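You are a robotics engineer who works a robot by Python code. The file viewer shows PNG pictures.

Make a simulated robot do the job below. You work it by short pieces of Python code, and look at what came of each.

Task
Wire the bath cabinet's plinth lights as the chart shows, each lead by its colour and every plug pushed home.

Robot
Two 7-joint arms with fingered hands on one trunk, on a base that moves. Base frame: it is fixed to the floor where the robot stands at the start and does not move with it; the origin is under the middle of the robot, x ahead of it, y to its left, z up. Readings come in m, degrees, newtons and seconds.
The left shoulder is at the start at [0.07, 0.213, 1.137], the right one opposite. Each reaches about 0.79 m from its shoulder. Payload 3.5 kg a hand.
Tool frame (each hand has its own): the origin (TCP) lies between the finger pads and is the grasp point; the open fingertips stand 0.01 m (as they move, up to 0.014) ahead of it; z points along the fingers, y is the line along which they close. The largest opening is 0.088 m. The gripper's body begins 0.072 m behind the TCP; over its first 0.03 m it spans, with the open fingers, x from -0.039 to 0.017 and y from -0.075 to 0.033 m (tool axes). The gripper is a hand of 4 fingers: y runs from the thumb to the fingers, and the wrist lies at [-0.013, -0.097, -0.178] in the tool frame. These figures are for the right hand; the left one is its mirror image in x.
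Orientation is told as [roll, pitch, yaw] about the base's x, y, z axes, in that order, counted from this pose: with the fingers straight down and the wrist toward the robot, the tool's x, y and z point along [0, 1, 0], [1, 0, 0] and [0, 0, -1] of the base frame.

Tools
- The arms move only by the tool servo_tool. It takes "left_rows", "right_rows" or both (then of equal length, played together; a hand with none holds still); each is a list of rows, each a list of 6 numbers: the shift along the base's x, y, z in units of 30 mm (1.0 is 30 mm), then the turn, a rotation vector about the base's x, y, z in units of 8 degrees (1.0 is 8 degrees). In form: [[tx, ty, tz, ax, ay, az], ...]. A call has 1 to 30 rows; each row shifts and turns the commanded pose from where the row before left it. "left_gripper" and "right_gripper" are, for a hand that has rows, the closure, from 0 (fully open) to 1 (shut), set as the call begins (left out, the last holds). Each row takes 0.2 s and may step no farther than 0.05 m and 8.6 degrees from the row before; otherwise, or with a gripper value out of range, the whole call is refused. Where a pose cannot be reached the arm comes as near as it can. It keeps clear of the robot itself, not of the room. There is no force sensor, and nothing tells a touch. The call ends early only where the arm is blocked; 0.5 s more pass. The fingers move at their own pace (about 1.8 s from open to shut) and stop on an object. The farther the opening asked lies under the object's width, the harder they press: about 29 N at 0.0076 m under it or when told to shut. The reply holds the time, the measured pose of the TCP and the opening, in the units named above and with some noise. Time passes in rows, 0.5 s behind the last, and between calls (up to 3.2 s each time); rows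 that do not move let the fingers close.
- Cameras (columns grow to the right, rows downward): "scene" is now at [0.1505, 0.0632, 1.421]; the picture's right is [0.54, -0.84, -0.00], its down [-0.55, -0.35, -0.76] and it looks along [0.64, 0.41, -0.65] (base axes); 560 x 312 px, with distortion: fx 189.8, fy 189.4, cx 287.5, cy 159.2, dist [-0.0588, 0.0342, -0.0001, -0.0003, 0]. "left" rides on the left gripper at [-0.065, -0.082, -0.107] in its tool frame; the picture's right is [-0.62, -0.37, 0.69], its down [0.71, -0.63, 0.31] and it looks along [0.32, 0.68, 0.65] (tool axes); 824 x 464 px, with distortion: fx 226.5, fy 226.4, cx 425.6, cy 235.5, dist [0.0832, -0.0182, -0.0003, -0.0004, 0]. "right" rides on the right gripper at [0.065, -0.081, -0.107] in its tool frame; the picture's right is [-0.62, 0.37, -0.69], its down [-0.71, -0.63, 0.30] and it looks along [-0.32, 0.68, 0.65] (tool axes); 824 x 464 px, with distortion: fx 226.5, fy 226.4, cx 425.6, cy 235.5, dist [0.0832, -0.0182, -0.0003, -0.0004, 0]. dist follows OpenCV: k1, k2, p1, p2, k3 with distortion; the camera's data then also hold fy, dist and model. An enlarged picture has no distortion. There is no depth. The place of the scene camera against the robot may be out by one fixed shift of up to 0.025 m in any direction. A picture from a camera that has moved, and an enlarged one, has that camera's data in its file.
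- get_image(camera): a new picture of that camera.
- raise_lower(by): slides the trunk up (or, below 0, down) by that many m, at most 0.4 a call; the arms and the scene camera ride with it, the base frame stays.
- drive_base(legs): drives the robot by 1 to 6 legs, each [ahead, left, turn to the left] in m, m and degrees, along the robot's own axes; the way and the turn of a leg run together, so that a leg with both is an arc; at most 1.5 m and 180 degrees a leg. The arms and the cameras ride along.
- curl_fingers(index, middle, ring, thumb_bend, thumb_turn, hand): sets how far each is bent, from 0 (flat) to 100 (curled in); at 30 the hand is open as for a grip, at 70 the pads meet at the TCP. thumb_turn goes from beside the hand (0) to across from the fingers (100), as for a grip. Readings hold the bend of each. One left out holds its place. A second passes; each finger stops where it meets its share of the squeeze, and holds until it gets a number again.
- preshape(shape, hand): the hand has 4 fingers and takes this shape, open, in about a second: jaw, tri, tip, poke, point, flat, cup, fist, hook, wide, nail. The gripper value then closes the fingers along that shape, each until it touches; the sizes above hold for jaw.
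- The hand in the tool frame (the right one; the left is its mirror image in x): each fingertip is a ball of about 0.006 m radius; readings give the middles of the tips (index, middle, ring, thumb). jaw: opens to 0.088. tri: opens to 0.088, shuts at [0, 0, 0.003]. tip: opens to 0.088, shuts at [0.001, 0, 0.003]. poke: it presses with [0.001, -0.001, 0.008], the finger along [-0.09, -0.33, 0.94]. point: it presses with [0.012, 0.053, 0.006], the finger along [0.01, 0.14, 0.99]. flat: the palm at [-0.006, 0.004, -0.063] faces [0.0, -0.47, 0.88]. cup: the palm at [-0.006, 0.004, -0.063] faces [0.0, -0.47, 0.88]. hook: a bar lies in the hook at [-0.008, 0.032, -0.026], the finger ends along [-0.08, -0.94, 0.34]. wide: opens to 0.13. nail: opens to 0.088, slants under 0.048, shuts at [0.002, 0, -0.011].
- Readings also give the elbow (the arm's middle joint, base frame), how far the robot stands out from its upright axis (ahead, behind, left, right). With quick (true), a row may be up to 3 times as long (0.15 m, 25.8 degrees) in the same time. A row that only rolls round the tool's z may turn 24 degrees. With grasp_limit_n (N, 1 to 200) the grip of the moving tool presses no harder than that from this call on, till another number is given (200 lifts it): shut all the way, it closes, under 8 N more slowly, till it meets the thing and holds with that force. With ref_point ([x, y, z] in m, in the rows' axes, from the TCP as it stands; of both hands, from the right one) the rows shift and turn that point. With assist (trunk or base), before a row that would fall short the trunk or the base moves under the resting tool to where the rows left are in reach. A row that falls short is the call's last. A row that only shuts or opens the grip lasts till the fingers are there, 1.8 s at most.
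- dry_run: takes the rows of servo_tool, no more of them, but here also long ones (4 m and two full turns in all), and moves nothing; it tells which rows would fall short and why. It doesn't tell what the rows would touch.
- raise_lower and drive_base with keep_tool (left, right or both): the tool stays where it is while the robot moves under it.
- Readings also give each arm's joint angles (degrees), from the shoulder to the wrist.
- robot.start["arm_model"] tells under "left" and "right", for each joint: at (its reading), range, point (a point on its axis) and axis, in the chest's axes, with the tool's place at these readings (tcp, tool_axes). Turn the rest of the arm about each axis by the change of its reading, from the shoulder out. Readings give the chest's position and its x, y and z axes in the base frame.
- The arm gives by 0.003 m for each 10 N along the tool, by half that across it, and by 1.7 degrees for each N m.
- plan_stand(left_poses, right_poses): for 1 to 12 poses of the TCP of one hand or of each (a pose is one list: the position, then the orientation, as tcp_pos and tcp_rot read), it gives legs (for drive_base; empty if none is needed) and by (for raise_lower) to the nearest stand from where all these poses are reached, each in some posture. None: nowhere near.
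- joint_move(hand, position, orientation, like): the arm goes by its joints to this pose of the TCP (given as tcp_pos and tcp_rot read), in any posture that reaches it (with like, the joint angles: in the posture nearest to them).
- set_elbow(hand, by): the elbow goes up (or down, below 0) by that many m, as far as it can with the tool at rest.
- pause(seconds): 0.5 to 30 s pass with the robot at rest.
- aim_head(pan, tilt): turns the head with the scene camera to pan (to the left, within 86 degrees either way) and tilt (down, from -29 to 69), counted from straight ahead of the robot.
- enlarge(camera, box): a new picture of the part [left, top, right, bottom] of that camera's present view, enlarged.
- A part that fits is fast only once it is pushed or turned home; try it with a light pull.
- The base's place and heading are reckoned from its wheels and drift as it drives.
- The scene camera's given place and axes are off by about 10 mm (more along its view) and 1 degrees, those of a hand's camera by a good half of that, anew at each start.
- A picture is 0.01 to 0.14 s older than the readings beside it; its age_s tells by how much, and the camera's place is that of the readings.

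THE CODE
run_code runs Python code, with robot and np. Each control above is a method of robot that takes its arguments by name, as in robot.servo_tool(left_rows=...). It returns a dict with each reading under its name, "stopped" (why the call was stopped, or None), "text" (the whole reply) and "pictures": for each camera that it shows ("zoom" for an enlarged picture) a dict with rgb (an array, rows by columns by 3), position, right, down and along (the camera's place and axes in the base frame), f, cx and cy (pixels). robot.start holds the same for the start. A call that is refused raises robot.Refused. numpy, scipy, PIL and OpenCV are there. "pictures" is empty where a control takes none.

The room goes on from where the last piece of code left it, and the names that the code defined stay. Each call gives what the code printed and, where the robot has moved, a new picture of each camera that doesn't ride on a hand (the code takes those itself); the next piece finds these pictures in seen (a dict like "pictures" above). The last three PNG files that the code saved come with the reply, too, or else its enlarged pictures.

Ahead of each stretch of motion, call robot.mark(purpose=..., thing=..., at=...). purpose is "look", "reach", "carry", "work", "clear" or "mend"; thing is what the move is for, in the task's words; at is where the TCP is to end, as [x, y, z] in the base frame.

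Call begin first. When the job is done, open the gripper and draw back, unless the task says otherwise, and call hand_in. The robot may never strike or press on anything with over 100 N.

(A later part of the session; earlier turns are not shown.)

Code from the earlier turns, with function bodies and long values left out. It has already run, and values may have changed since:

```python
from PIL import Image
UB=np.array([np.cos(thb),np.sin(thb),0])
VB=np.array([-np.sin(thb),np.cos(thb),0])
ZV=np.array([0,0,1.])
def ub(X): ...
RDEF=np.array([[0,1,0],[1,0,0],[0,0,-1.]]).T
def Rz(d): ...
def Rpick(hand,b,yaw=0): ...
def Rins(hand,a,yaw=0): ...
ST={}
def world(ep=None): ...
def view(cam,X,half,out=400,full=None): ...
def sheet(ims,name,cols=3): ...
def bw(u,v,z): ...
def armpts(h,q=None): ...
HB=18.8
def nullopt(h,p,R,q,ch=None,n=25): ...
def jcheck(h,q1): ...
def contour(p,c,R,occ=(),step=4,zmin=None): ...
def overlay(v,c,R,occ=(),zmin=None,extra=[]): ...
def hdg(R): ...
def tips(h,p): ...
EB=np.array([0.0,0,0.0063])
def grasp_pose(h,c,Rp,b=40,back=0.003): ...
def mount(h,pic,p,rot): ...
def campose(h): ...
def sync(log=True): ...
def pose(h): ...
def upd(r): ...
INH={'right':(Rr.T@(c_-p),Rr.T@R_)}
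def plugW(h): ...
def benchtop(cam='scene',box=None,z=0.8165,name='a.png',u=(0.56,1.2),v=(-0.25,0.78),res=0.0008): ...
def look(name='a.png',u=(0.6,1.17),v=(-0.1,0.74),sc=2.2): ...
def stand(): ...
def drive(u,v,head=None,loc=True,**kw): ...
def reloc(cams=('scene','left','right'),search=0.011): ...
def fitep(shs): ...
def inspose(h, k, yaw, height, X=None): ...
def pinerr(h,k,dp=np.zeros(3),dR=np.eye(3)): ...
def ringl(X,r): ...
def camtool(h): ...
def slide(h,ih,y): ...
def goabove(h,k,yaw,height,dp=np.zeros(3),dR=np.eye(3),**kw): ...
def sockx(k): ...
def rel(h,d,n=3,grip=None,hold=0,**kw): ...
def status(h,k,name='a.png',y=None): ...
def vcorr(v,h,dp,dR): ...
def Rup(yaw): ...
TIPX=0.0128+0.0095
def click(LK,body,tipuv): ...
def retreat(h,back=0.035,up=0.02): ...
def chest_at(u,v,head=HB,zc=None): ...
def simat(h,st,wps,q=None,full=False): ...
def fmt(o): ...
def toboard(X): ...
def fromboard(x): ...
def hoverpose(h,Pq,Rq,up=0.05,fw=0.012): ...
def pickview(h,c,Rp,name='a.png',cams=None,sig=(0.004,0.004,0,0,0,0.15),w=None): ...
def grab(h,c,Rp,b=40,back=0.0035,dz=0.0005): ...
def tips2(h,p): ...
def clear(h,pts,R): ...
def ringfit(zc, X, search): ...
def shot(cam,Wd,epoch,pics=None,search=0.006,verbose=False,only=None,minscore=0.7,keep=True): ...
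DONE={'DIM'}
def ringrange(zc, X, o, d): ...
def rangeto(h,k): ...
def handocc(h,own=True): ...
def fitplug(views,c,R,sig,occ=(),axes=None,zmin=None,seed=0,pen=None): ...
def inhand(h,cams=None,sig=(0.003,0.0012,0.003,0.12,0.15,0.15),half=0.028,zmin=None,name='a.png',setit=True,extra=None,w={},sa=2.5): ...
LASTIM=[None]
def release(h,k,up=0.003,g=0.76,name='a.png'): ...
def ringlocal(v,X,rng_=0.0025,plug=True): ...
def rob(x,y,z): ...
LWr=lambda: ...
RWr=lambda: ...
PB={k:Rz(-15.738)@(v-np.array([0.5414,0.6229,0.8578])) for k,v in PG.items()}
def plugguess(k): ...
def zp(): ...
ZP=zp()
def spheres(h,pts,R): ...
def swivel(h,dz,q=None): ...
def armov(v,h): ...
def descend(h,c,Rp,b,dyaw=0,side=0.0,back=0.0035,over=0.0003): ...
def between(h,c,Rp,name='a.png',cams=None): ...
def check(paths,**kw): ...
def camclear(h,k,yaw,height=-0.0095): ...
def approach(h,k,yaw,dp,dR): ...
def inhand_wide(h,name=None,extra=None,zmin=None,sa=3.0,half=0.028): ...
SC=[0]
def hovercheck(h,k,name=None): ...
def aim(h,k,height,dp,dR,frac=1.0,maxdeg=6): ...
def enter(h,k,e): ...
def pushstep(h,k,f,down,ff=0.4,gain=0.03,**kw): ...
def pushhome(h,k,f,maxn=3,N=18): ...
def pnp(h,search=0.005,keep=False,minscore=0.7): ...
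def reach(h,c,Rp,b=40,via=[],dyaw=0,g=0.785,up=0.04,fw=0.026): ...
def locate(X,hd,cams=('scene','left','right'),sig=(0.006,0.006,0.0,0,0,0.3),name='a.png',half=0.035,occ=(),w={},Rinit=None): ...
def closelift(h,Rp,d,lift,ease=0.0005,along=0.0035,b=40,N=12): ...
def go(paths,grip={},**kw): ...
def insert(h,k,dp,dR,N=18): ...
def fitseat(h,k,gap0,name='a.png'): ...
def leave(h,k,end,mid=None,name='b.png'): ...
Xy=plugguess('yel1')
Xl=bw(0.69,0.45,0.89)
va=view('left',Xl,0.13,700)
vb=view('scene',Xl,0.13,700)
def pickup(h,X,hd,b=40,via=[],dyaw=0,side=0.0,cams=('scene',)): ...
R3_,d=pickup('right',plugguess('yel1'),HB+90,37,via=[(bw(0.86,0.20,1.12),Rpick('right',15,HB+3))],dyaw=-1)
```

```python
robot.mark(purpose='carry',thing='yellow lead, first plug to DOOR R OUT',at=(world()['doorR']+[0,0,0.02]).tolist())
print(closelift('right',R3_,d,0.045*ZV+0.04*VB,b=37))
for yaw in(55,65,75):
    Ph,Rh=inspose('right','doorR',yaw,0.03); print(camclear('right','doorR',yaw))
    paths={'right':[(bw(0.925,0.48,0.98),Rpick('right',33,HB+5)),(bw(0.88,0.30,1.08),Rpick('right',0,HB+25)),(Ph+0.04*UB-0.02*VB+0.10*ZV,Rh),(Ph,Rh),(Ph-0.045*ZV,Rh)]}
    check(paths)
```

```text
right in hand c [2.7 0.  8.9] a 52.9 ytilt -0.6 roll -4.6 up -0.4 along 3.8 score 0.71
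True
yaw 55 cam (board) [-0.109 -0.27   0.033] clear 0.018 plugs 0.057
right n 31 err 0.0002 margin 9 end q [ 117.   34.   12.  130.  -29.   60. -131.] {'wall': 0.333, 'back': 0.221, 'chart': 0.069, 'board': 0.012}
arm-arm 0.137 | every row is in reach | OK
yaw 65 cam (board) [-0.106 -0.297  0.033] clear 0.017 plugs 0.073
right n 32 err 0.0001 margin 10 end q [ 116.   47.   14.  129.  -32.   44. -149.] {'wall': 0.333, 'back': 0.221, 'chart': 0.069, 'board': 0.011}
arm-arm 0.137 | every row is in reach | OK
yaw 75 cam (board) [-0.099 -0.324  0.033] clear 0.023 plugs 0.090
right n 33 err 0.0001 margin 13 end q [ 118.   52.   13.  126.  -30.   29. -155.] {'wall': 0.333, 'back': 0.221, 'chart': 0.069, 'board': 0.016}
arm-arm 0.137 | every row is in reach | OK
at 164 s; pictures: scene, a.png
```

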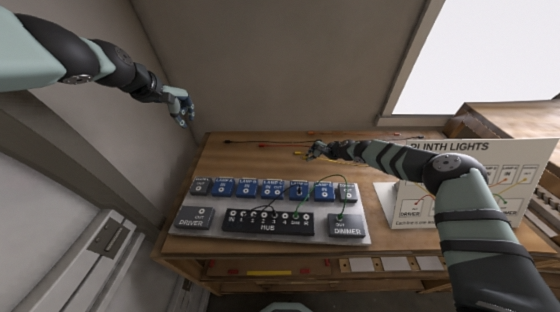

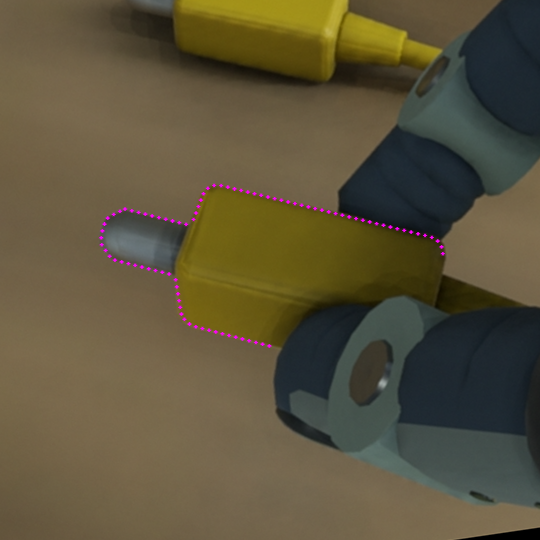

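```python
Ph,Rh=inspose('right','doorR',72,0.03)
paths={'right':[(bw(0.925,0.48,0.98),Rpick('right',33,HB+5)),(bw(0.88,0.30,1.08),Rpick('right',0,HB+25)),(Ph+0.04*UB-0.02*VB+0.10*ZV,Rh),(Ph,Rh)]}
go(paths)
dp,dR,e=hovercheck('right','doorR','b.png')
LK=look()
```

```text
right n 31 err 0.0001 margin 12 end q [ 131.   52.   10.  132.  -21.   33. -145.] {'wall': 0.333, 'back': 0.221, 'chart': 0.069, 'board': 0.056}
arm-arm 0.137 | every row is in reach | OK
pnp 6 [-1.9 -1.7  0.3] ring 0.85 [ 0.  -0.1 -0. ] 1.02
right in hand c [ 3.8 -0.2  8.5] a 55.8 ytilt 0.3 roll -1.3 up 0.3 along 4.3 score 0.80
doorR pin tip - socket (u,v,z) mm [-2.5  1.5 28.2] tilt [-2.5  1.9]
at 172 s; pictures: scene, b.png, a.png
```

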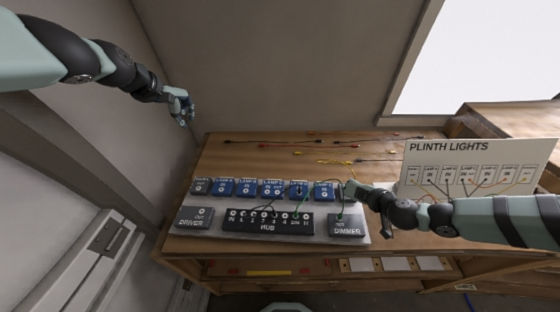

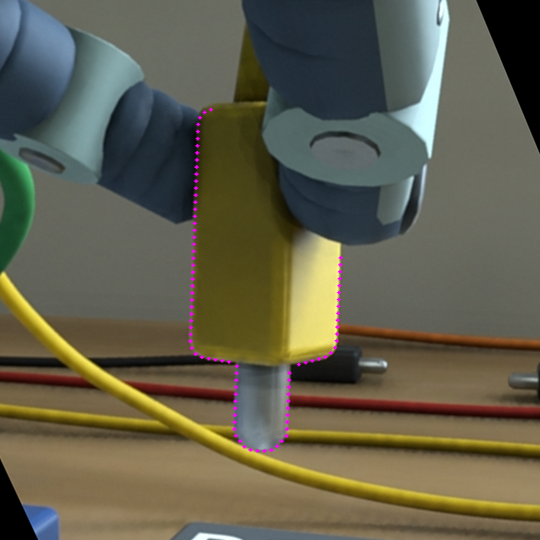

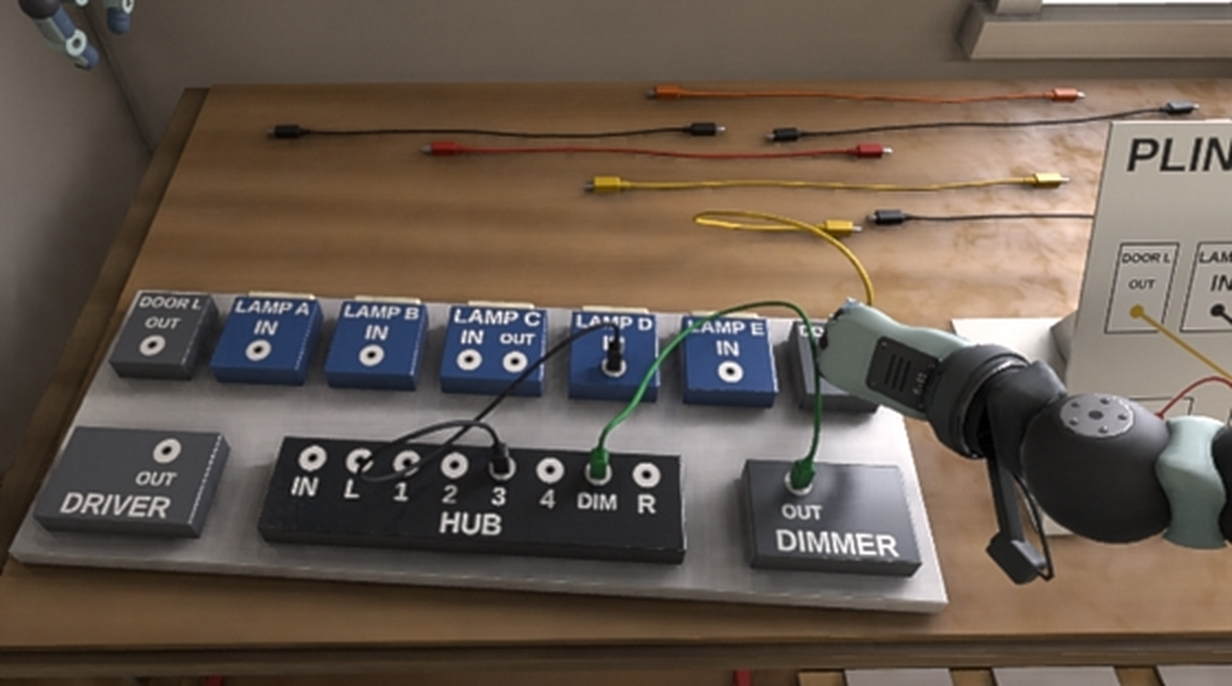

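```python
f=insert('right','doorR',dp,dR)
```

```text
pnp 6 [-1.4 -1.9  0.2] ring 0.84 [-0.  -0.  -0.1] 1.02
right in hand c [ 3.6 -0.2  8.3] a 56.2 ytilt -0.4 roll -1.9 up 0.4 along 4.1 score 0.70
doorR pin tip - socket (u,v,z) mm [-0.7 -1.8  5.6] tilt [-1.7  0.1]
pnp 6 [-1.6 -0.8 -0.9] doorR gap 7.7 mm lean [-0.8  2. ] tcp [-5.7  2.3 26.9] inh [2.  0.2 8.3] score 0.74 ring 0.80 [-0.   0.  -0.1] 1.02
  step [-0.  -2.2 -5.9]
pnp 6 [-1.9 -1.  -0.8] doorR gap 5.5 mm lean [-0.2  2.8] tcp [-5.4  2.3 23.2] inh [0.9 0.5 7.3] score 0.73 ring 0.78 [-0.   0.  -0.1] 1.02
  step [-0.2 -2.6 -3.7]
pnp 6 [-0.9 -1.1  0.4] doorR gap 4.1 mm lean [0.1 1.2] tcp [-5.3  1.1 21.3] inh [0.5 1.  6.9] score 0.74 ring 0.77 [ 0.  -0.  -0.1] 1.016
  step [-0.3 -1.8 -3. ]
pnp 5 [-1.2 -1.   0.1] doorR gap 0.4 mm lean [ 0.8 -1.7] tcp [-5.3 -0.6 17.9] inh [0.8 1.6 7. ] score 0.77 ring 0.72 [ 0. -0. -0.] 1.02
at 176 s; pictures: scene, a.png
```

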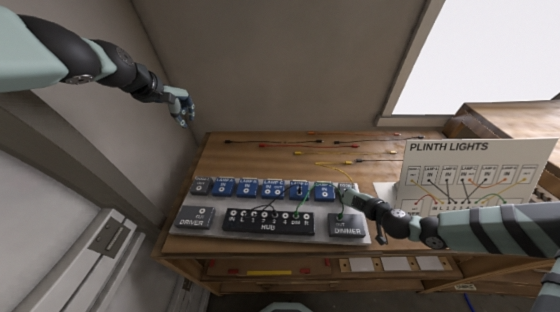

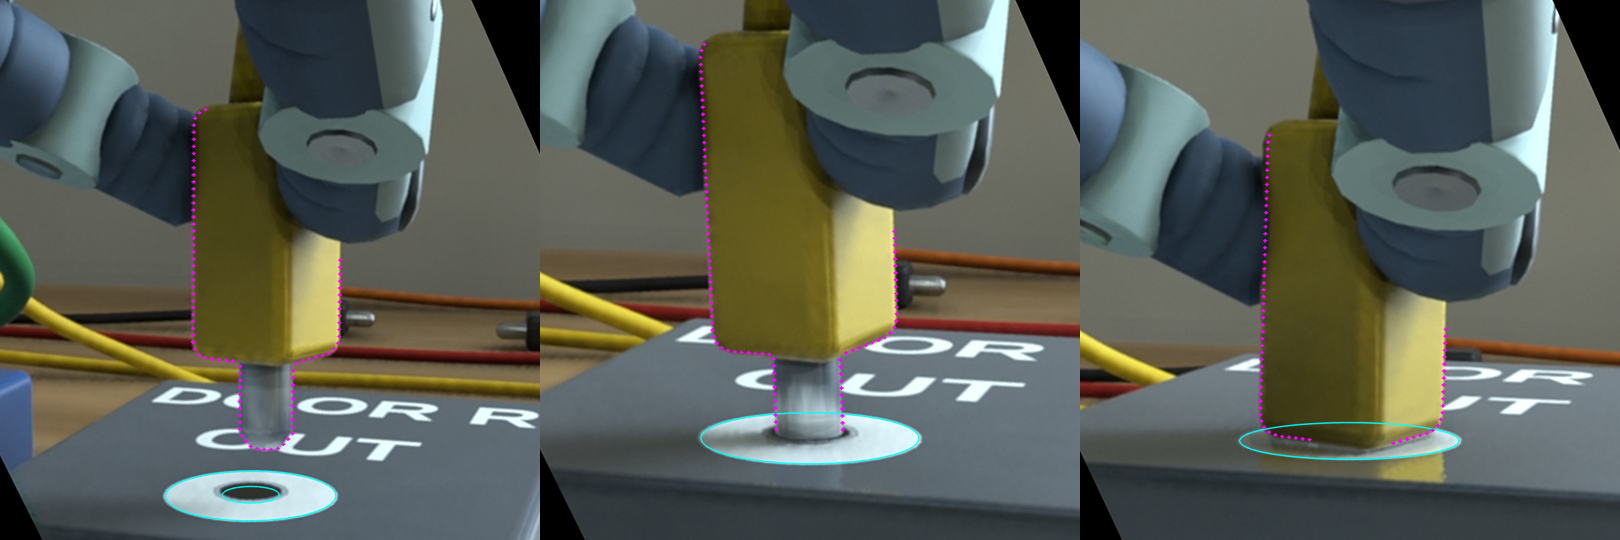

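```python
rt=retreat('right',0.028,0.02)
leave('right','doorR',RWr(),mid=[(rt[0]+[0,0,0.10],rt[1]),(rt[0]+[0,0,0.24]-0.01*VB+0.03*UB,Rins('right',25,HB+45))])
LK=look()
```

```text
pnp 4 [-0.8 -0.7  1.5] doorR gap 0.4 mm lean [-0.2 -1.2] tcp [-4.5 -3.8 14. ] inh [-1.2  4.5  3.2] score 0.79 ring 0.70 [ 0.2 -0.3 -0. ] 1.012
right n 20 err 0.0002 margin 1 end q [156.  36.  29.  88.  43. -29. -47.] {'wall': 0.616, 'back': 0.34, 'chart': 0.085, 'board': 0.013}
arm-arm 0.31 | every row is in reach | OK
at 182 s; pictures: scene, b.png, a.png
```

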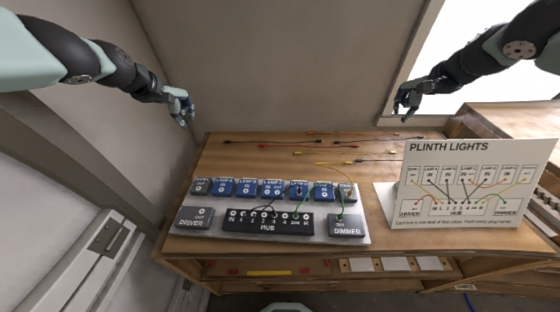

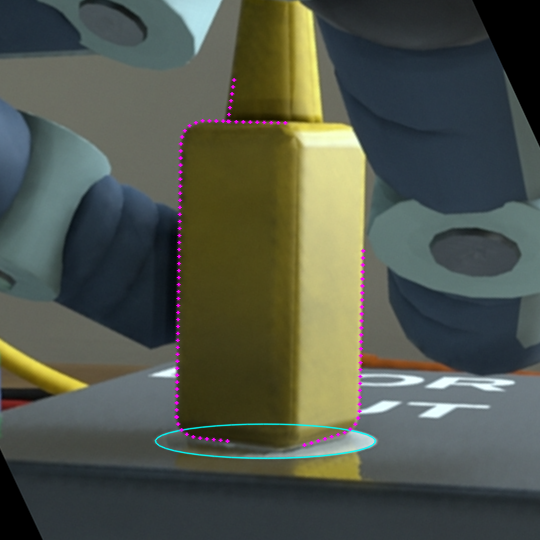

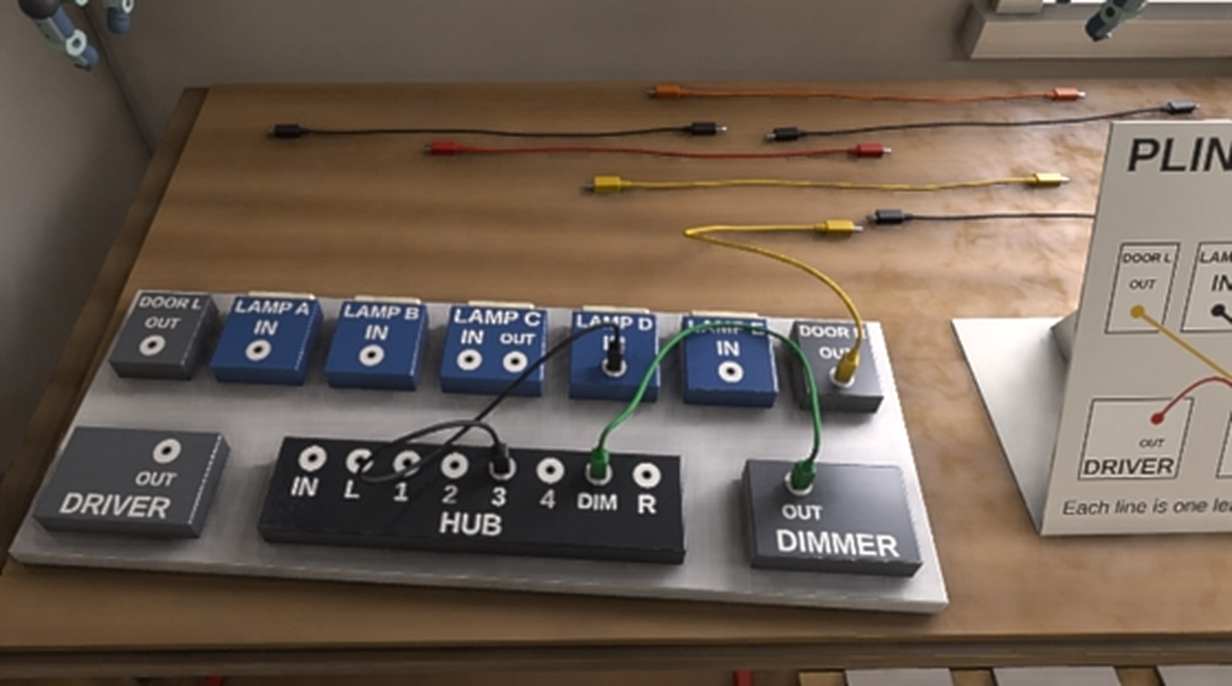

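```python
def release(h,k,up=0.0035,g=0.77,name='a.png'):
    robot.mark(purpose='clear',thing='plug in '+k,at=retreat(h)[0].tolist())
    y=pose(h)[1][:,1]*[1,1,0]; rel(h,0.0035*ZV+0.003*y,1,grip=g,hold=0); return fitseat(h,k,0.001,name=name)
X,hd=click(LK,(838,227),(861,228))
c_,R_=locate(X,hd,('scene','right'))
def nominal(h,b=40): INH[h]=(np.array([0.0035 if h=='right' else -0.0035,0,0.0085]),Rpick(h,b,0).T@Rz(90 if h=='right' else -90))
def standsearch(h,c,Rp,b,k,yaw,picks,ins):
    Pq,Rq=grasp_pose(h,c,Rp,b); nominal(h,b)
    for st in picks:
        o=simat(h,st,[(Pq+[0,0,0.13],Rq),(Pq,Rq),(Pq+[0,0,0.1],Rq)]); print(st,fmt(o[1:2]))
        if o[1]['err']<0.002:
            for st2 in ins:
                o2=simat(h,st2 or st,[inspose(h,k,yaw,0.06),inspose(h,k,yaw,-0.015)],o[-1]['q']); print('    ',st2,fmt(o2))
standsearch('left',c_,R_,40,'R',92,[(0.25,0.16),(0.23,0.12),(0.28,0.18)],[None,(0.18,0.22)])
```

```text
plug [0.9458 0.0927 0.8168] heading vs bench -92.3 pitch 0.0 roll 0.0 score 0.56 ['scene', 'right']
(0.25, 0.16) m17 q4= 27 w0.39 c0.11 b0.02 ez1.07
     None FAIL6 q4=143 w0.24 c0.11 b0.10 ez1.33 | FAIL3 q4=137 w0.25 c0.25 b0.03 ez1.24
     (0.18, 0.22) m15 q4=129 w0.27 c0.15 b0.09 ez1.33 | m21 q4=123 w0.27 c0.25 b0.03 ez1.26
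(0.23, 0.12) FAIL4 q4= 11 w0.42 c0.11 b0.02 ez1.05
(0.28, 0.18) m20 q4= 46 w0.37 c0.11 b0.02 ez1.11
     None FAIL32 q4=143 w0.24 c0.11 b0.10 ez1.31 | FAIL28 q4=143 w0.30 c0.25 b0.03 ez1.22
     (0.18, 0.22) m15 q4=129 w0.27 c0.14 b0.08 ez1.33 | m21 q4=123 w0.27 c0.25 b0.03 ez1.26
at 182 s; pictures: a.png
```

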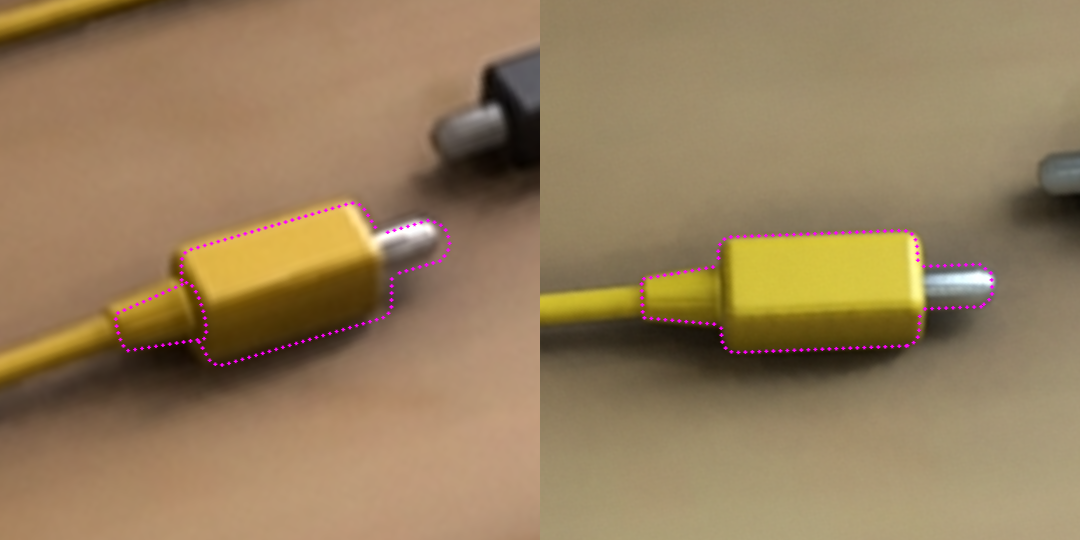

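```python
robot.mark(purpose='reach',thing='second plug of the DOOR R lead',at=c_.tolist())
cb=toboard(c_); drive(0.278,0.16,HB)
R3_,d=pickup('left',fromboard(cb),hdg(R_),40,via=[(bw(0.88,0.25,1.10),Rpick('left',20,HB))])
```

```text
stand [ 0.278  0.154 18.4  ] 183.8
reloc {'scene': 12, 'left': 6, 'right': 0} shift [ 1.56 -0.82  0.    0.19]
plug [0.9475 0.093  0.8168] heading vs bench -93.5 pitch 0.0 roll 0.0 score 0.56 ['scene']
left n 19 err 0.0002 margin 10 end q [89.  1. 37. 49. -5. -6. -1.] {'wall': 0.269, 'back': 0.203, 'chart': 0.1, 'board': 0.018}
arm-arm 0.239 | every row is in reach | OK
plug [0.9485 0.0917 0.8168] heading vs bench -93.1 pitch 0.0 roll 0.0 score 0.71 ['left']
plug [0.9489 0.0916 0.8162] heading vs bench -93.0 pitch 0.0 roll 0.0 score 0.71 ['left']
left rows 6 err mm [ 2.6 -0.2 -0.4] deg [-0.3 -0.5  0.3] w 0.0183 q [89.3, 0.7, 35.1, 49.1, -6.3, -4.7, 0.9] elbow [0.64 0.35 1.11]
plug [0.9496 0.0903 0.8149] heading vs bench -93.0 pitch 0.0 roll 0.0 score 0.70 ['left']
plug centre from pinch: along 3.8 side -1.5 up -0.9 tcp above plug z 3.9
at 190 s; pictures: scene, a.png
```

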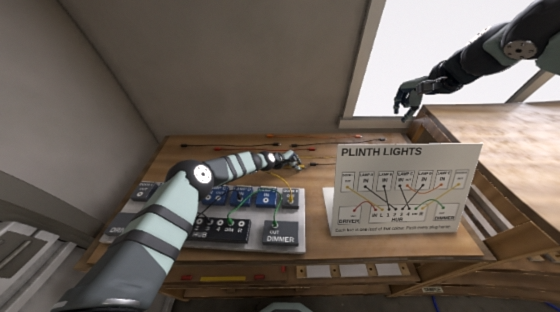

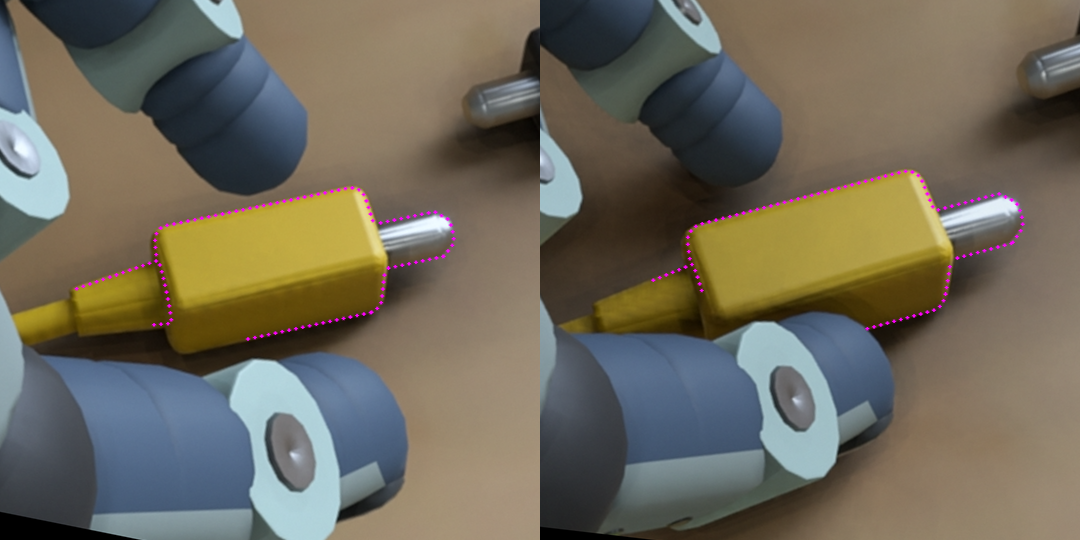

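```python
robot.mark(purpose='carry',thing='DOOR R lead, second plug to HUB R',at=(world()['R']+[0,0,0.02]).tolist())
ok=closelift('left',R3_,d,0.13*ZV+0.02*VB,ease=0.0003); ims=[LASTIM[0]]
if ok:
    drive(0.175,0.22,HB)
    Ph,Rh=inspose('left','R',92,0.03)
    go({'left':[(bw(0.78,0.24,1.03),Rpick('left',5,HB-25)),(Ph+0.07*ZV-0.015*UB,Rh),(Ph,Rh)]})
    dp,dR,e=hovercheck('left','R'); ims.append(LASTIM[0]); LK=look('b.png')
sheet(ims,'a.png',len(ims))
```

```text
left in hand c [-3.2 -0.   7.4] a 48.8 ytilt 0.5 roll -1.8 up 1.3 along 3.1 score 0.72
stand [ 0.173  0.219 19.1  ] 195.1
reloc {'scene': 12, 'left': 0, 'right': 1} shift [-2.21  0.56  0.    0.04]
left n 24 err 0.0001 margin 12 end q [ 130.   17.    9.  125.  -33.   26. -129.] {'wall': 0.24, 'back': 0.31, 'chart': 0.183, 'board': 0.076}
arm-arm 0.245 | every row is in reach | OK
pnp 3 [ 0.6 -0.5  2.5] ring 0.83 [ 0. -0.  0.] 1.012
left in hand c [-3.2  0.2  8. ] a 49.2 ytilt 3.4 roll -3.2 up 0.8 along 3.5 score 0.75
R pin tip - socket (u,v,z) mm [-0.7 -0.4 34.1] tilt [-0.7 -2.8]
at 201 s; pictures: scene, b.png, a.png
```

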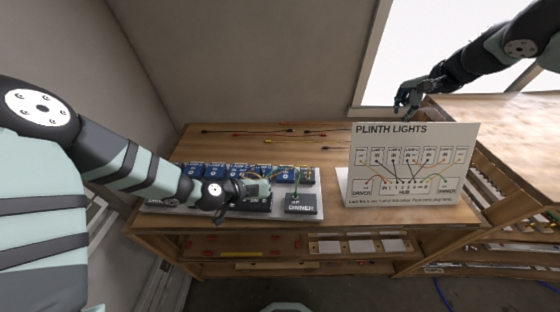

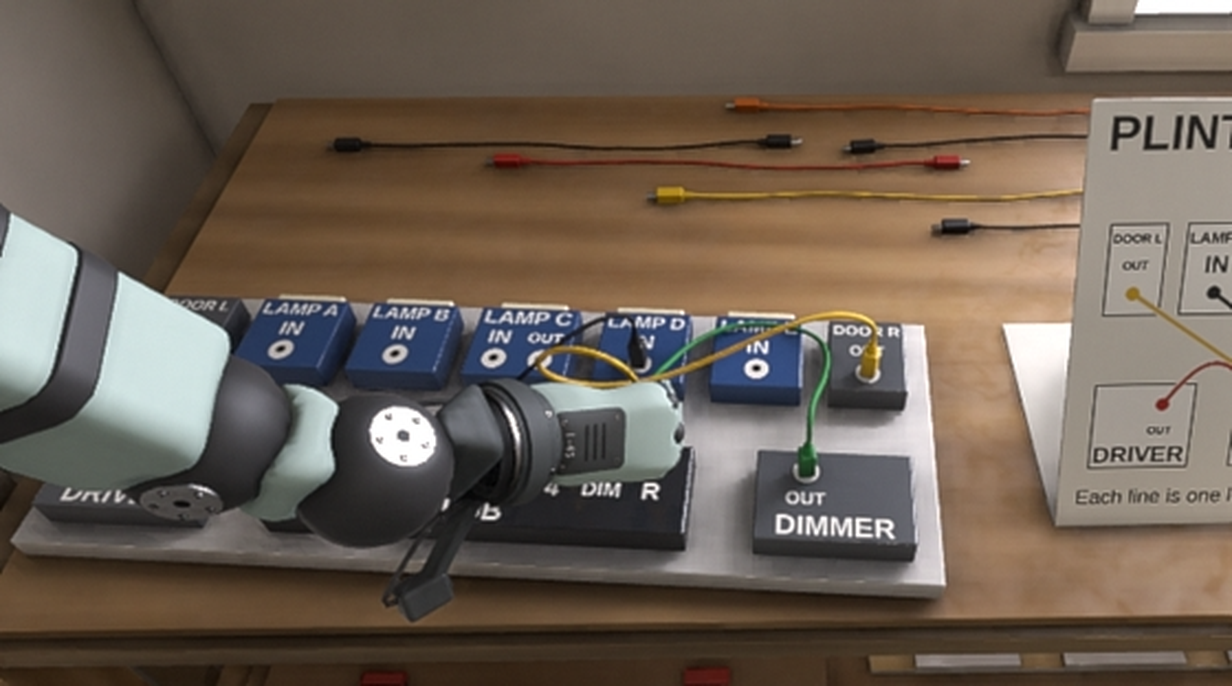

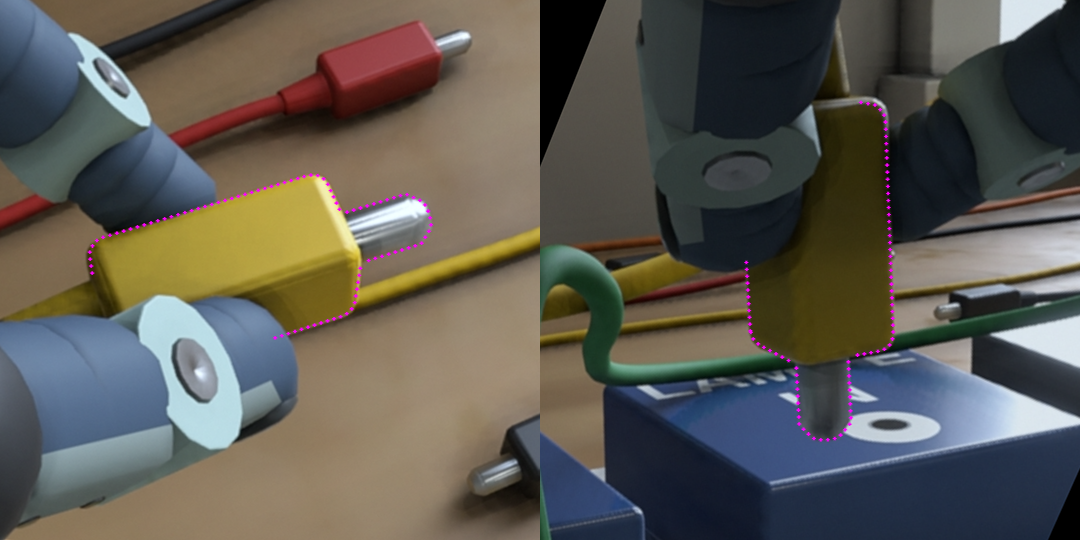

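```python
f=insert('left','R',dp,dR)
```

```text
pnp 2 [-0.9 -1.4  1.3] ring 0.79 [0. 0. 0.] 1.012
left in hand c [-3.2  0.2  8. ] a 49.4 ytilt 2.8 roll -1.7 up 0.8 along 3.6 score 0.71
R pin tip - socket (u,v,z) mm [ 0.2 -1.2  2.9] tilt [-0.4 -0.4]
pnp 2 [ 0.1 -2.9  2.3] R gap 7.8 mm lean [-1.8 -1.4] tcp [-4.9 -0.3 27. ] inh [-2.1  0.1  7.4] score 0.71 ring 0.80 [-0.  -0.1  0. ] 1.012
  step [ 0.9  2.  -6. ]
pnp 2 [-1.  -1.5  1.9] R gap 5.6 mm lean [-0.4  1. ] tcp [-4.3  0.6 24.1] inh [-1.6  0.2  6.9] score 0.70 ring 0.77 [ 0. -0.  0.] 1.008
  step [ 0.1  0.8 -3.8]
pnp 2 [ 0.5 -1.4  1.5] R gap 4.7 mm lean [-0.4  0.4] tcp [-4.3  0.4 22.5] inh [-1.   0.2  6.4] score 0.72 ring 0.77 [-0. -0.  0.] 1.008
  step [ 0.2  1.  -3. ]
pnp 1 [ 0.5 -1.2  2.4] R gap 1.0 mm lean [0.5 1.4] tcp [-1.8 -0.4 18.5] inh [-2.3 -0.9  4.6] score 0.78 ring 0.75 [-0.2 -1.   0.2] 0.996
at 205 s; pictures: scene, a.png
```

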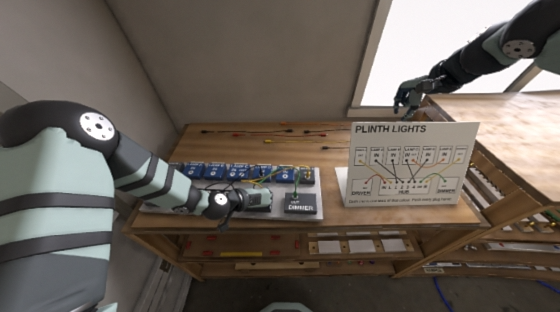

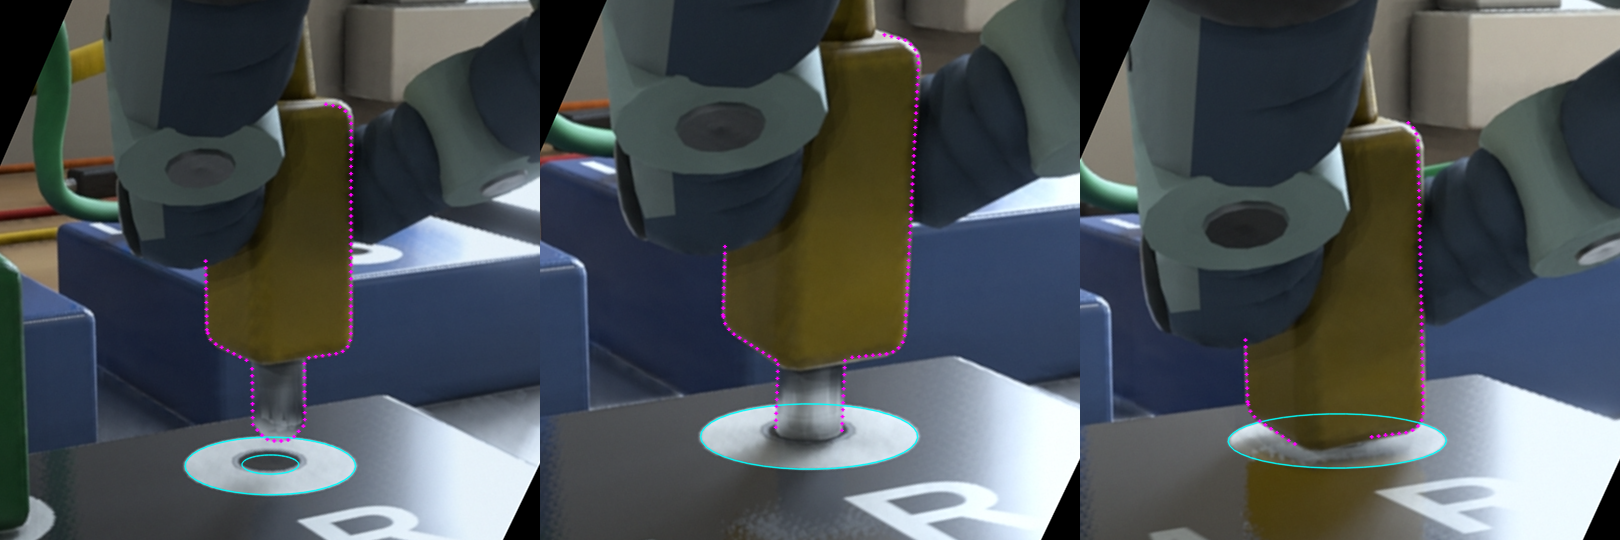

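```python
f=pushstep('left','R',f,0.0025,ff=0.2,gain=0.015); Image.fromarray(f['im']).save('a.png')
```

```text
step [-0.1  0.2 -2.5]
pnp 1 [ 0.3 -0.5  0.9] R gap 0.7 mm lean [0.1 2.4] tcp [-2.4  0.1 18.2] inh [-2.  -0.6  4.9] score 0.77 ring 0.74 [-0.2 -0.7  0. ] 1.0
at 206 s; pictures: scene, a.png
```

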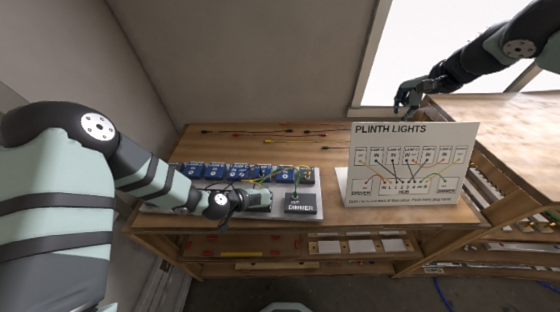

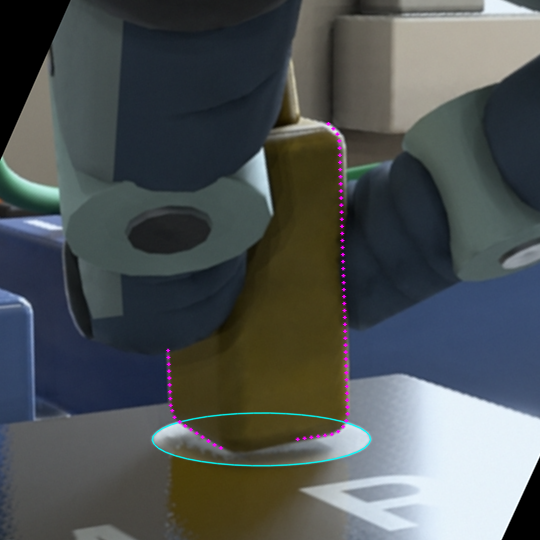

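```python
def release(h,k,up=0.0035,g=0.77,name='a.png'):
    robot.mark(purpose='clear',thing='plug in '+k,at=retreat(h)[0].tolist())
    y=pose(h)[1][:,1]*[1,1,0]; rel(h,up*ZV+0.0025*y,1,grip=g,hold=0); return fitseat(h,k,0.001,name=name)
def leave(h,k,end,mid=None,name='b.png',up=0.0035):
    f=release(h,k,up=up,name=name); assert f['gap']<0.0011 and f['score']>0.5
    DONE.add(k); rt=retreat(h,0.028,0.02); sg=1 if h=='left' else -1
    mid=mid or [(rt[0]+[0,0,0.08],rt[1]),(rt[0]+[0,0,0.19]+0.05*sg*VB+0.01*UB,Rins(h,25,HB-sg*50))]
    go({h:[rt]+mid+[end]})
leave('left','R',(rob(0.60,0.08,1.11),Rpick('left',20,HB-5)),up=0.0055)
LK=look()
```

```text
pnp 1 [ 0.6 -2.1  1.8] R gap 0.4 mm lean [1.5 0.7] tcp [-3.1  1.2 17.9] inh [-1.   0.8  5.8] score 0.80 ring 0.72 [-0.1 -0.4  0.1] 1.0
left n 24 err 0.0002 margin 1 end q [145.  16.  31.  88.  16. -23.  -3.] {'wall': 0.234, 'back': 0.378, 'chart': 0.254, 'board': 0.034}
arm-arm 0.279 | every row is in reach | OK
at 213 s; pictures: scene, b.png, a.png
```

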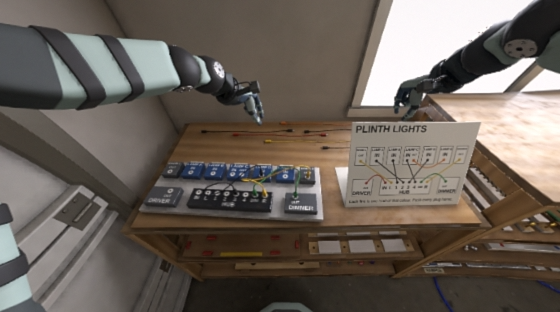

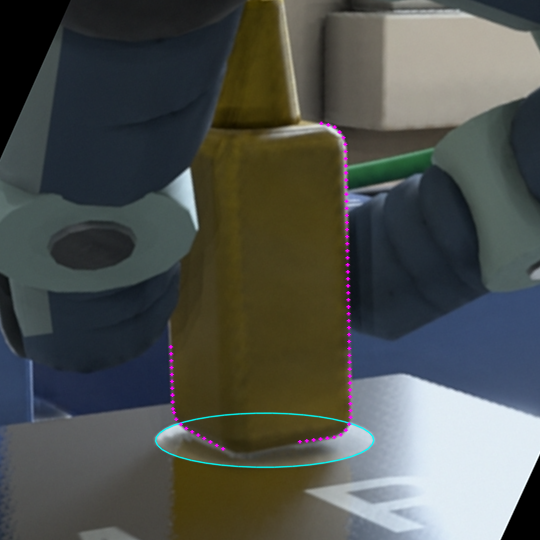

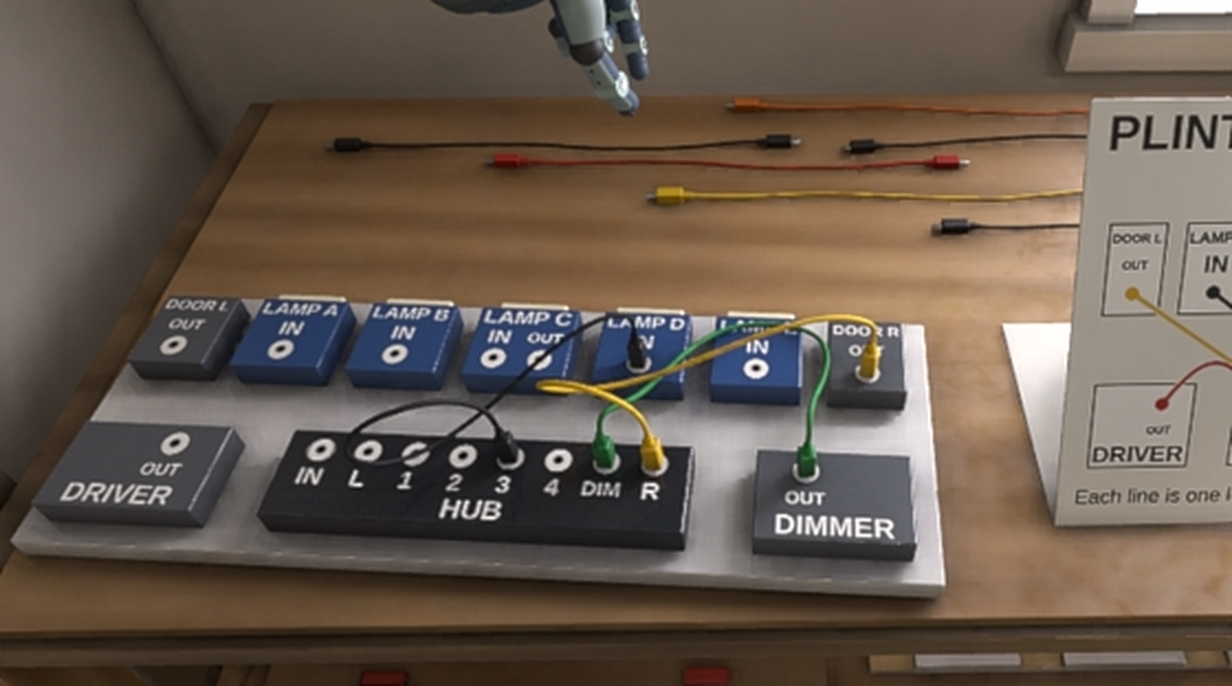

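```python
import inspect
print(stand())
LK0=look('a.png')
```

```text
[ 0.1731  0.2193 19.1   ]
at 213 s; pictures: a.png
```

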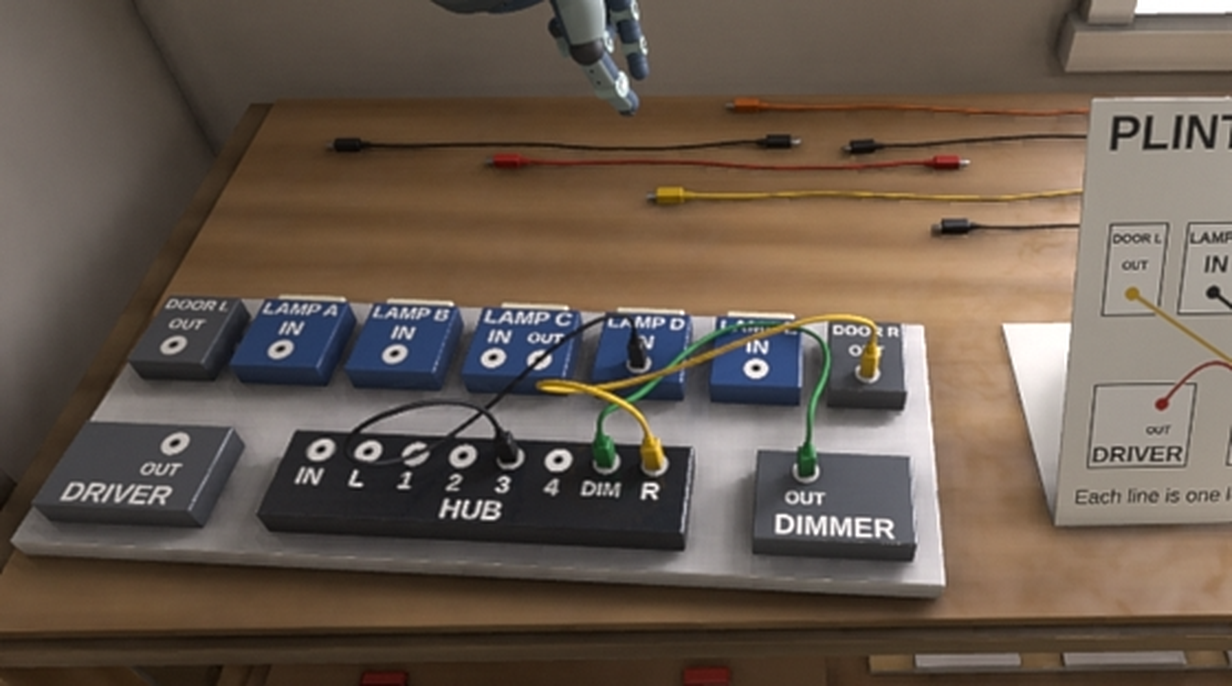

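```python
Image.fromarray(np.zeros((8,8,3),np.uint8)).save('z.png')
```

```text
at 213 s; pictures: z.png
```

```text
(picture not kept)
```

```python
print(RDEF, {k:v for k,v in PB.items()})
Image.fromarray(np.zeros((8,8,3),np.uint8)).save('z.png')
```

```text
[[ 0.  1.  0.]
 [ 1.  0.  0.]
 [ 0.  0. -1.]] {'green': array([ 0.1804, -0.1039, -0.0394]), 'yel1': array([ 0.2209, -0.1599, -0.0394]), 'bk4': array([ 0.2611, -0.3609, -0.0394]), 'bk3': array([ 0.2766, -0.1587, -0.0394]), 'yel2': array([ 0.2919, -0.0871, -0.0394]), 'red': array([ 0.3362,  0.0845, -0.0394]), 'bk2': array([ 0.3775, -0.2753, -0.0394]), 'bk1': array([ 0.3527,  0.2545, -0.0394]), 'org': array([ 0.4433, -0.1509, -0.0394]), 'redR': array([ 0.3565, -0.3612, -0.0394]), 'bk1R': array([ 0.3814, -0.1892, -0.0394]), 'orgR': array([ 0.4624, -0.5969, -0.0394]), 'yel2R': array([ 0.322 , -0.5309, -0.0394]), 'bk2R': array([ 0.4469, -0.7152, -0.0394]), 'greenR': array([ 0.2027, -0.5444, -0.0394]), 'yel1R': array([ 0.2474, -0.6017, -0.0394]), 'bk4R': array([ 0.2894, -0.8006, -0.0394]), 'bk3R': array([ 0.3024, -0.6003, -0.0394]), 'bk2R_': array([ 0.4439, -0.7118, -0.0394])}
at 213 s; pictures: z.png
```

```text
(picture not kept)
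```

```python
print(EB,TIPX,ST['left_joint angles'],ST['right_joint angles'],pose('left'),pose('right'))
Image.fromarray(np.zeros((8,8,3),np.uint8)).save('z.png')
```

```text
[0.     0.     0.0063] 0.0223 [146.3, 15.1, 29.2, 89.4, 14.6, -22.8, -1.3] [153.0, 39.1, 38.4, 86.3, 52.5, -26.0, -51.9] (array([0.6318, 0.5352, 1.1076]), array([[-0.2217,  0.9721,  0.0772],
       [ 0.9148,  0.2347, -0.3287],
       [-0.3376, -0.0023, -0.9413]])) (array([0.7176, 0.1665, 1.1529]), array([[-0.4842,  0.875 , -0.    ],
       [ 0.8749,  0.4842, -0.0082],
       [-0.0071, -0.004 , -1.    ]]))
at 213 s; pictures: z.png
```

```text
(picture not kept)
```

```python
X,hd=click(LK0,(955,226),(932,229)); print(ub(X),hd-HB)
c_,R_=locate(X,hd,('scene',),name='a.png')
Rq=Rpick('left',30,hdg(R_)-90); 
for b in (20,30,40):
    Rq=Rpick('left',b,hdg(R_)-90); Pq=c_-Rq@EB
    Pd=bw(0.945,0.36,Pq[2]); Rd=Rpick('left',b,HB)
    for st in [(0.28,0.14),(0.28,0.10),(0.26,0.10),(0.28,0.18),(0.28,0.22)]:
        o=simat('left',st,[(Pq+[0,0,0.13],Rq),(Pq,Rq),(Pq+[0,0,0.02],Rq)]); print(b,st,fmt(o[1:2]))
        if o[1]['err']<0.002:
            o2=simat('left',(0.285,0.36),[(bw(0.945,0.36,Pq[2]+0.02),Rd),(Pd,Rd)],o[-1]['q']); print('      ',fmt(o2))
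```

```text
[0.963  0.0411 0.8168] 101.26931118065313
plug [0.9618 0.0415 0.8168] heading vs bench 92.4 pitch 0.0 roll 0.0 score 0.57 ['scene']
20 (0.28, 0.14) m 1 q4= 22 w0.41 c0.04 b0.03 ez1.09
       m22 q4= 63 w0.19 c0.24 b0.05 ez1.18 | m21 q4= 61 w0.19 c0.32 b0.03 ez1.17
20 (0.28, 0.1) m 9 q4= 40 w0.45 c0.04 b0.03 ez1.13
       m20 q4= 64 w0.19 c0.28 b0.05 ez1.19 | m19 q4= 61 w0.19 c0.32 b0.03 ez1.17
20 (0.26, 0.1) m 5 q4= 18 w0.45 c0.04 b0.03 ez1.08
       m20 q4= 64 w0.19 c0.28 b0.05 ez1.19 | m20 q4= 61 w0.19 c0.32 b0.03 ez1.17
20 (0.28, 0.18) FAIL21 q4= 22 w0.37 c0.04 b0.03 ez1.09
20 (0.28, 0.22) FAIL35 q4= 16 w0.33 c0.04 b0.03 ez1.06
30 (0.28, 0.14) m 9 q4= 35 w0.41 c0.06 b0.03 ez1.11
       m26 q4= 65 w0.18 c0.26 b0.05 ez1.18 | m25 q4= 62 w0.18 c0.34 b0.03 ez1.16
30 (0.28, 0.1) m16 q4= 45 w0.45 c0.06 b0.03 ez1.13
       m26 q4= 65 w0.18 c0.30 b0.05 ez1.18 | m26 q4= 62 w0.18 c0.34 b0.03 ez1.16
30 (0.26, 0.1) m12 q4= 30 w0.45 c0.06 b0.03 ez1.10
       m26 q4= 65 w0.18 c0.30 b0.05 ez1.18 | m26 q4= 62 w0.18 c0.34 b0.03 ez1.16
30 (0.28, 0.18) FAIL5 q4= 18 w0.37 c0.06 b0.03 ez1.07
30 (0.28, 0.22) FAIL26 q4= 20 w0.33 c0.06 b0.03 ez1.08
40 (0.28, 0.14) m15 q4= 38 w0.41 c0.07 b0.02 ez1.10
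       m31 q4= 64 w0.15 c0.29 b0.04 ez1.15 | m31 q4= 61 w0.15 c0.36 b0.02 ez1.14
40 (0.28, 0.1) m21 q4= 47 w0.45 c0.07 b0.02 ez1.11
       m32 q4= 64 w0.15 c0.32 b0.04 ez1.15 | m31 q4= 61 w0.15 c0.36 b0.02 ez1.14
40 (0.26, 0.1) m18 q4= 32 w0.45 c0.07 b0.02 ez1.08
       m32 q4= 64 w0.15 c0.32 b0.04 ez1.15 | m31 q4= 61 w0.15 c0.36 b0.02 ez1.14
40 (0.28, 0.18) m 6 q4= 21 w0.37 c0.07 b0.02 ez1.06
       m31 q4= 64 w0.15 c0.25 b0.04 ez1.15 | m30 q4= 61 w0.16 c0.36 b0.02 ez1.14
40 (0.28, 0.22) FAIL15 q4= 16 w0.33 c0.07 b0.02 ez1.06
at 213 s; pictures: a.png
```

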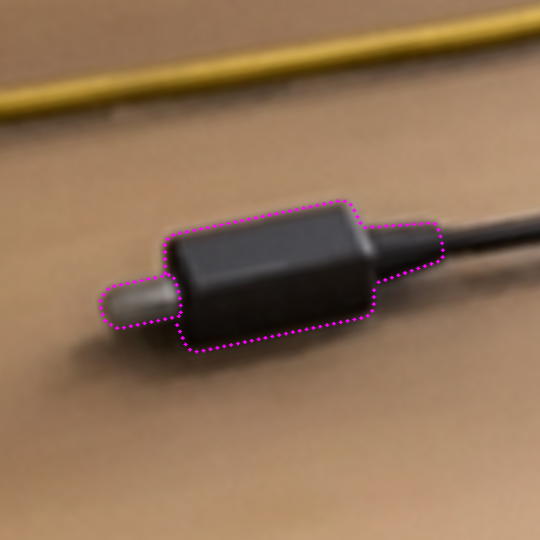

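```python
cb=toboard(c_); hd=hdg(R_)
robot.mark(purpose='reach',thing='black lead (front), to draw it out from behind the chart',at=c_.tolist())
drive(0.28,0.125,HB)
X=fromboard(cb); X[2]=ZP
out=pickup('left',X,hd,40,dyaw=180)
print(out and out[1])
```

```text
stand [ 0.276  0.122 18.1  ] 214.4
reloc {'scene': 10, 'left': 0, 'right': 0} shift [1.11 0.58 0.   0.06]
plug [0.9635 0.0419 0.8168] heading vs bench 91.9 pitch 0.0 roll 0.0 score 0.58 ['scene']
left n 13 err 0.0001 margin 19 end q [88. -4. 34. 42. -2. -5.  7.] {'wall': 0.367, 'back': 0.192, 'chart': 0.051, 'board': 0.018}
arm-arm 0.222 | every row is in reach | OK
plug [0.964  0.0419 0.8168] heading vs bench 91.8 pitch 0.0 roll 0.0 score 0.57 ['left']
plug [0.9641 0.0418 0.8168] heading vs bench 91.8 pitch 0.0 roll 0.0 score 0.58 ['left']
left rows 6 err mm [1.9 0.5 1.5] deg [ 0.1 -0.2  0.3] w 0.0175 q [88.8, -4.0, 33.0, 43.9, -2.5, -3.6, 8.0] elbow [0.64 0.29 1.11]
plug [0.9629 0.0408 0.818 ] heading vs bench 92.0 pitch 0.0 roll 0.0 score 0.61 ['left']
plug centre from pinch: along -4.3 side 3.2 up 0.1 tcp above plug z 6.0
[-0.0043  0.0032  0.0001]
at 219 s; pictures: scene, a.png
```

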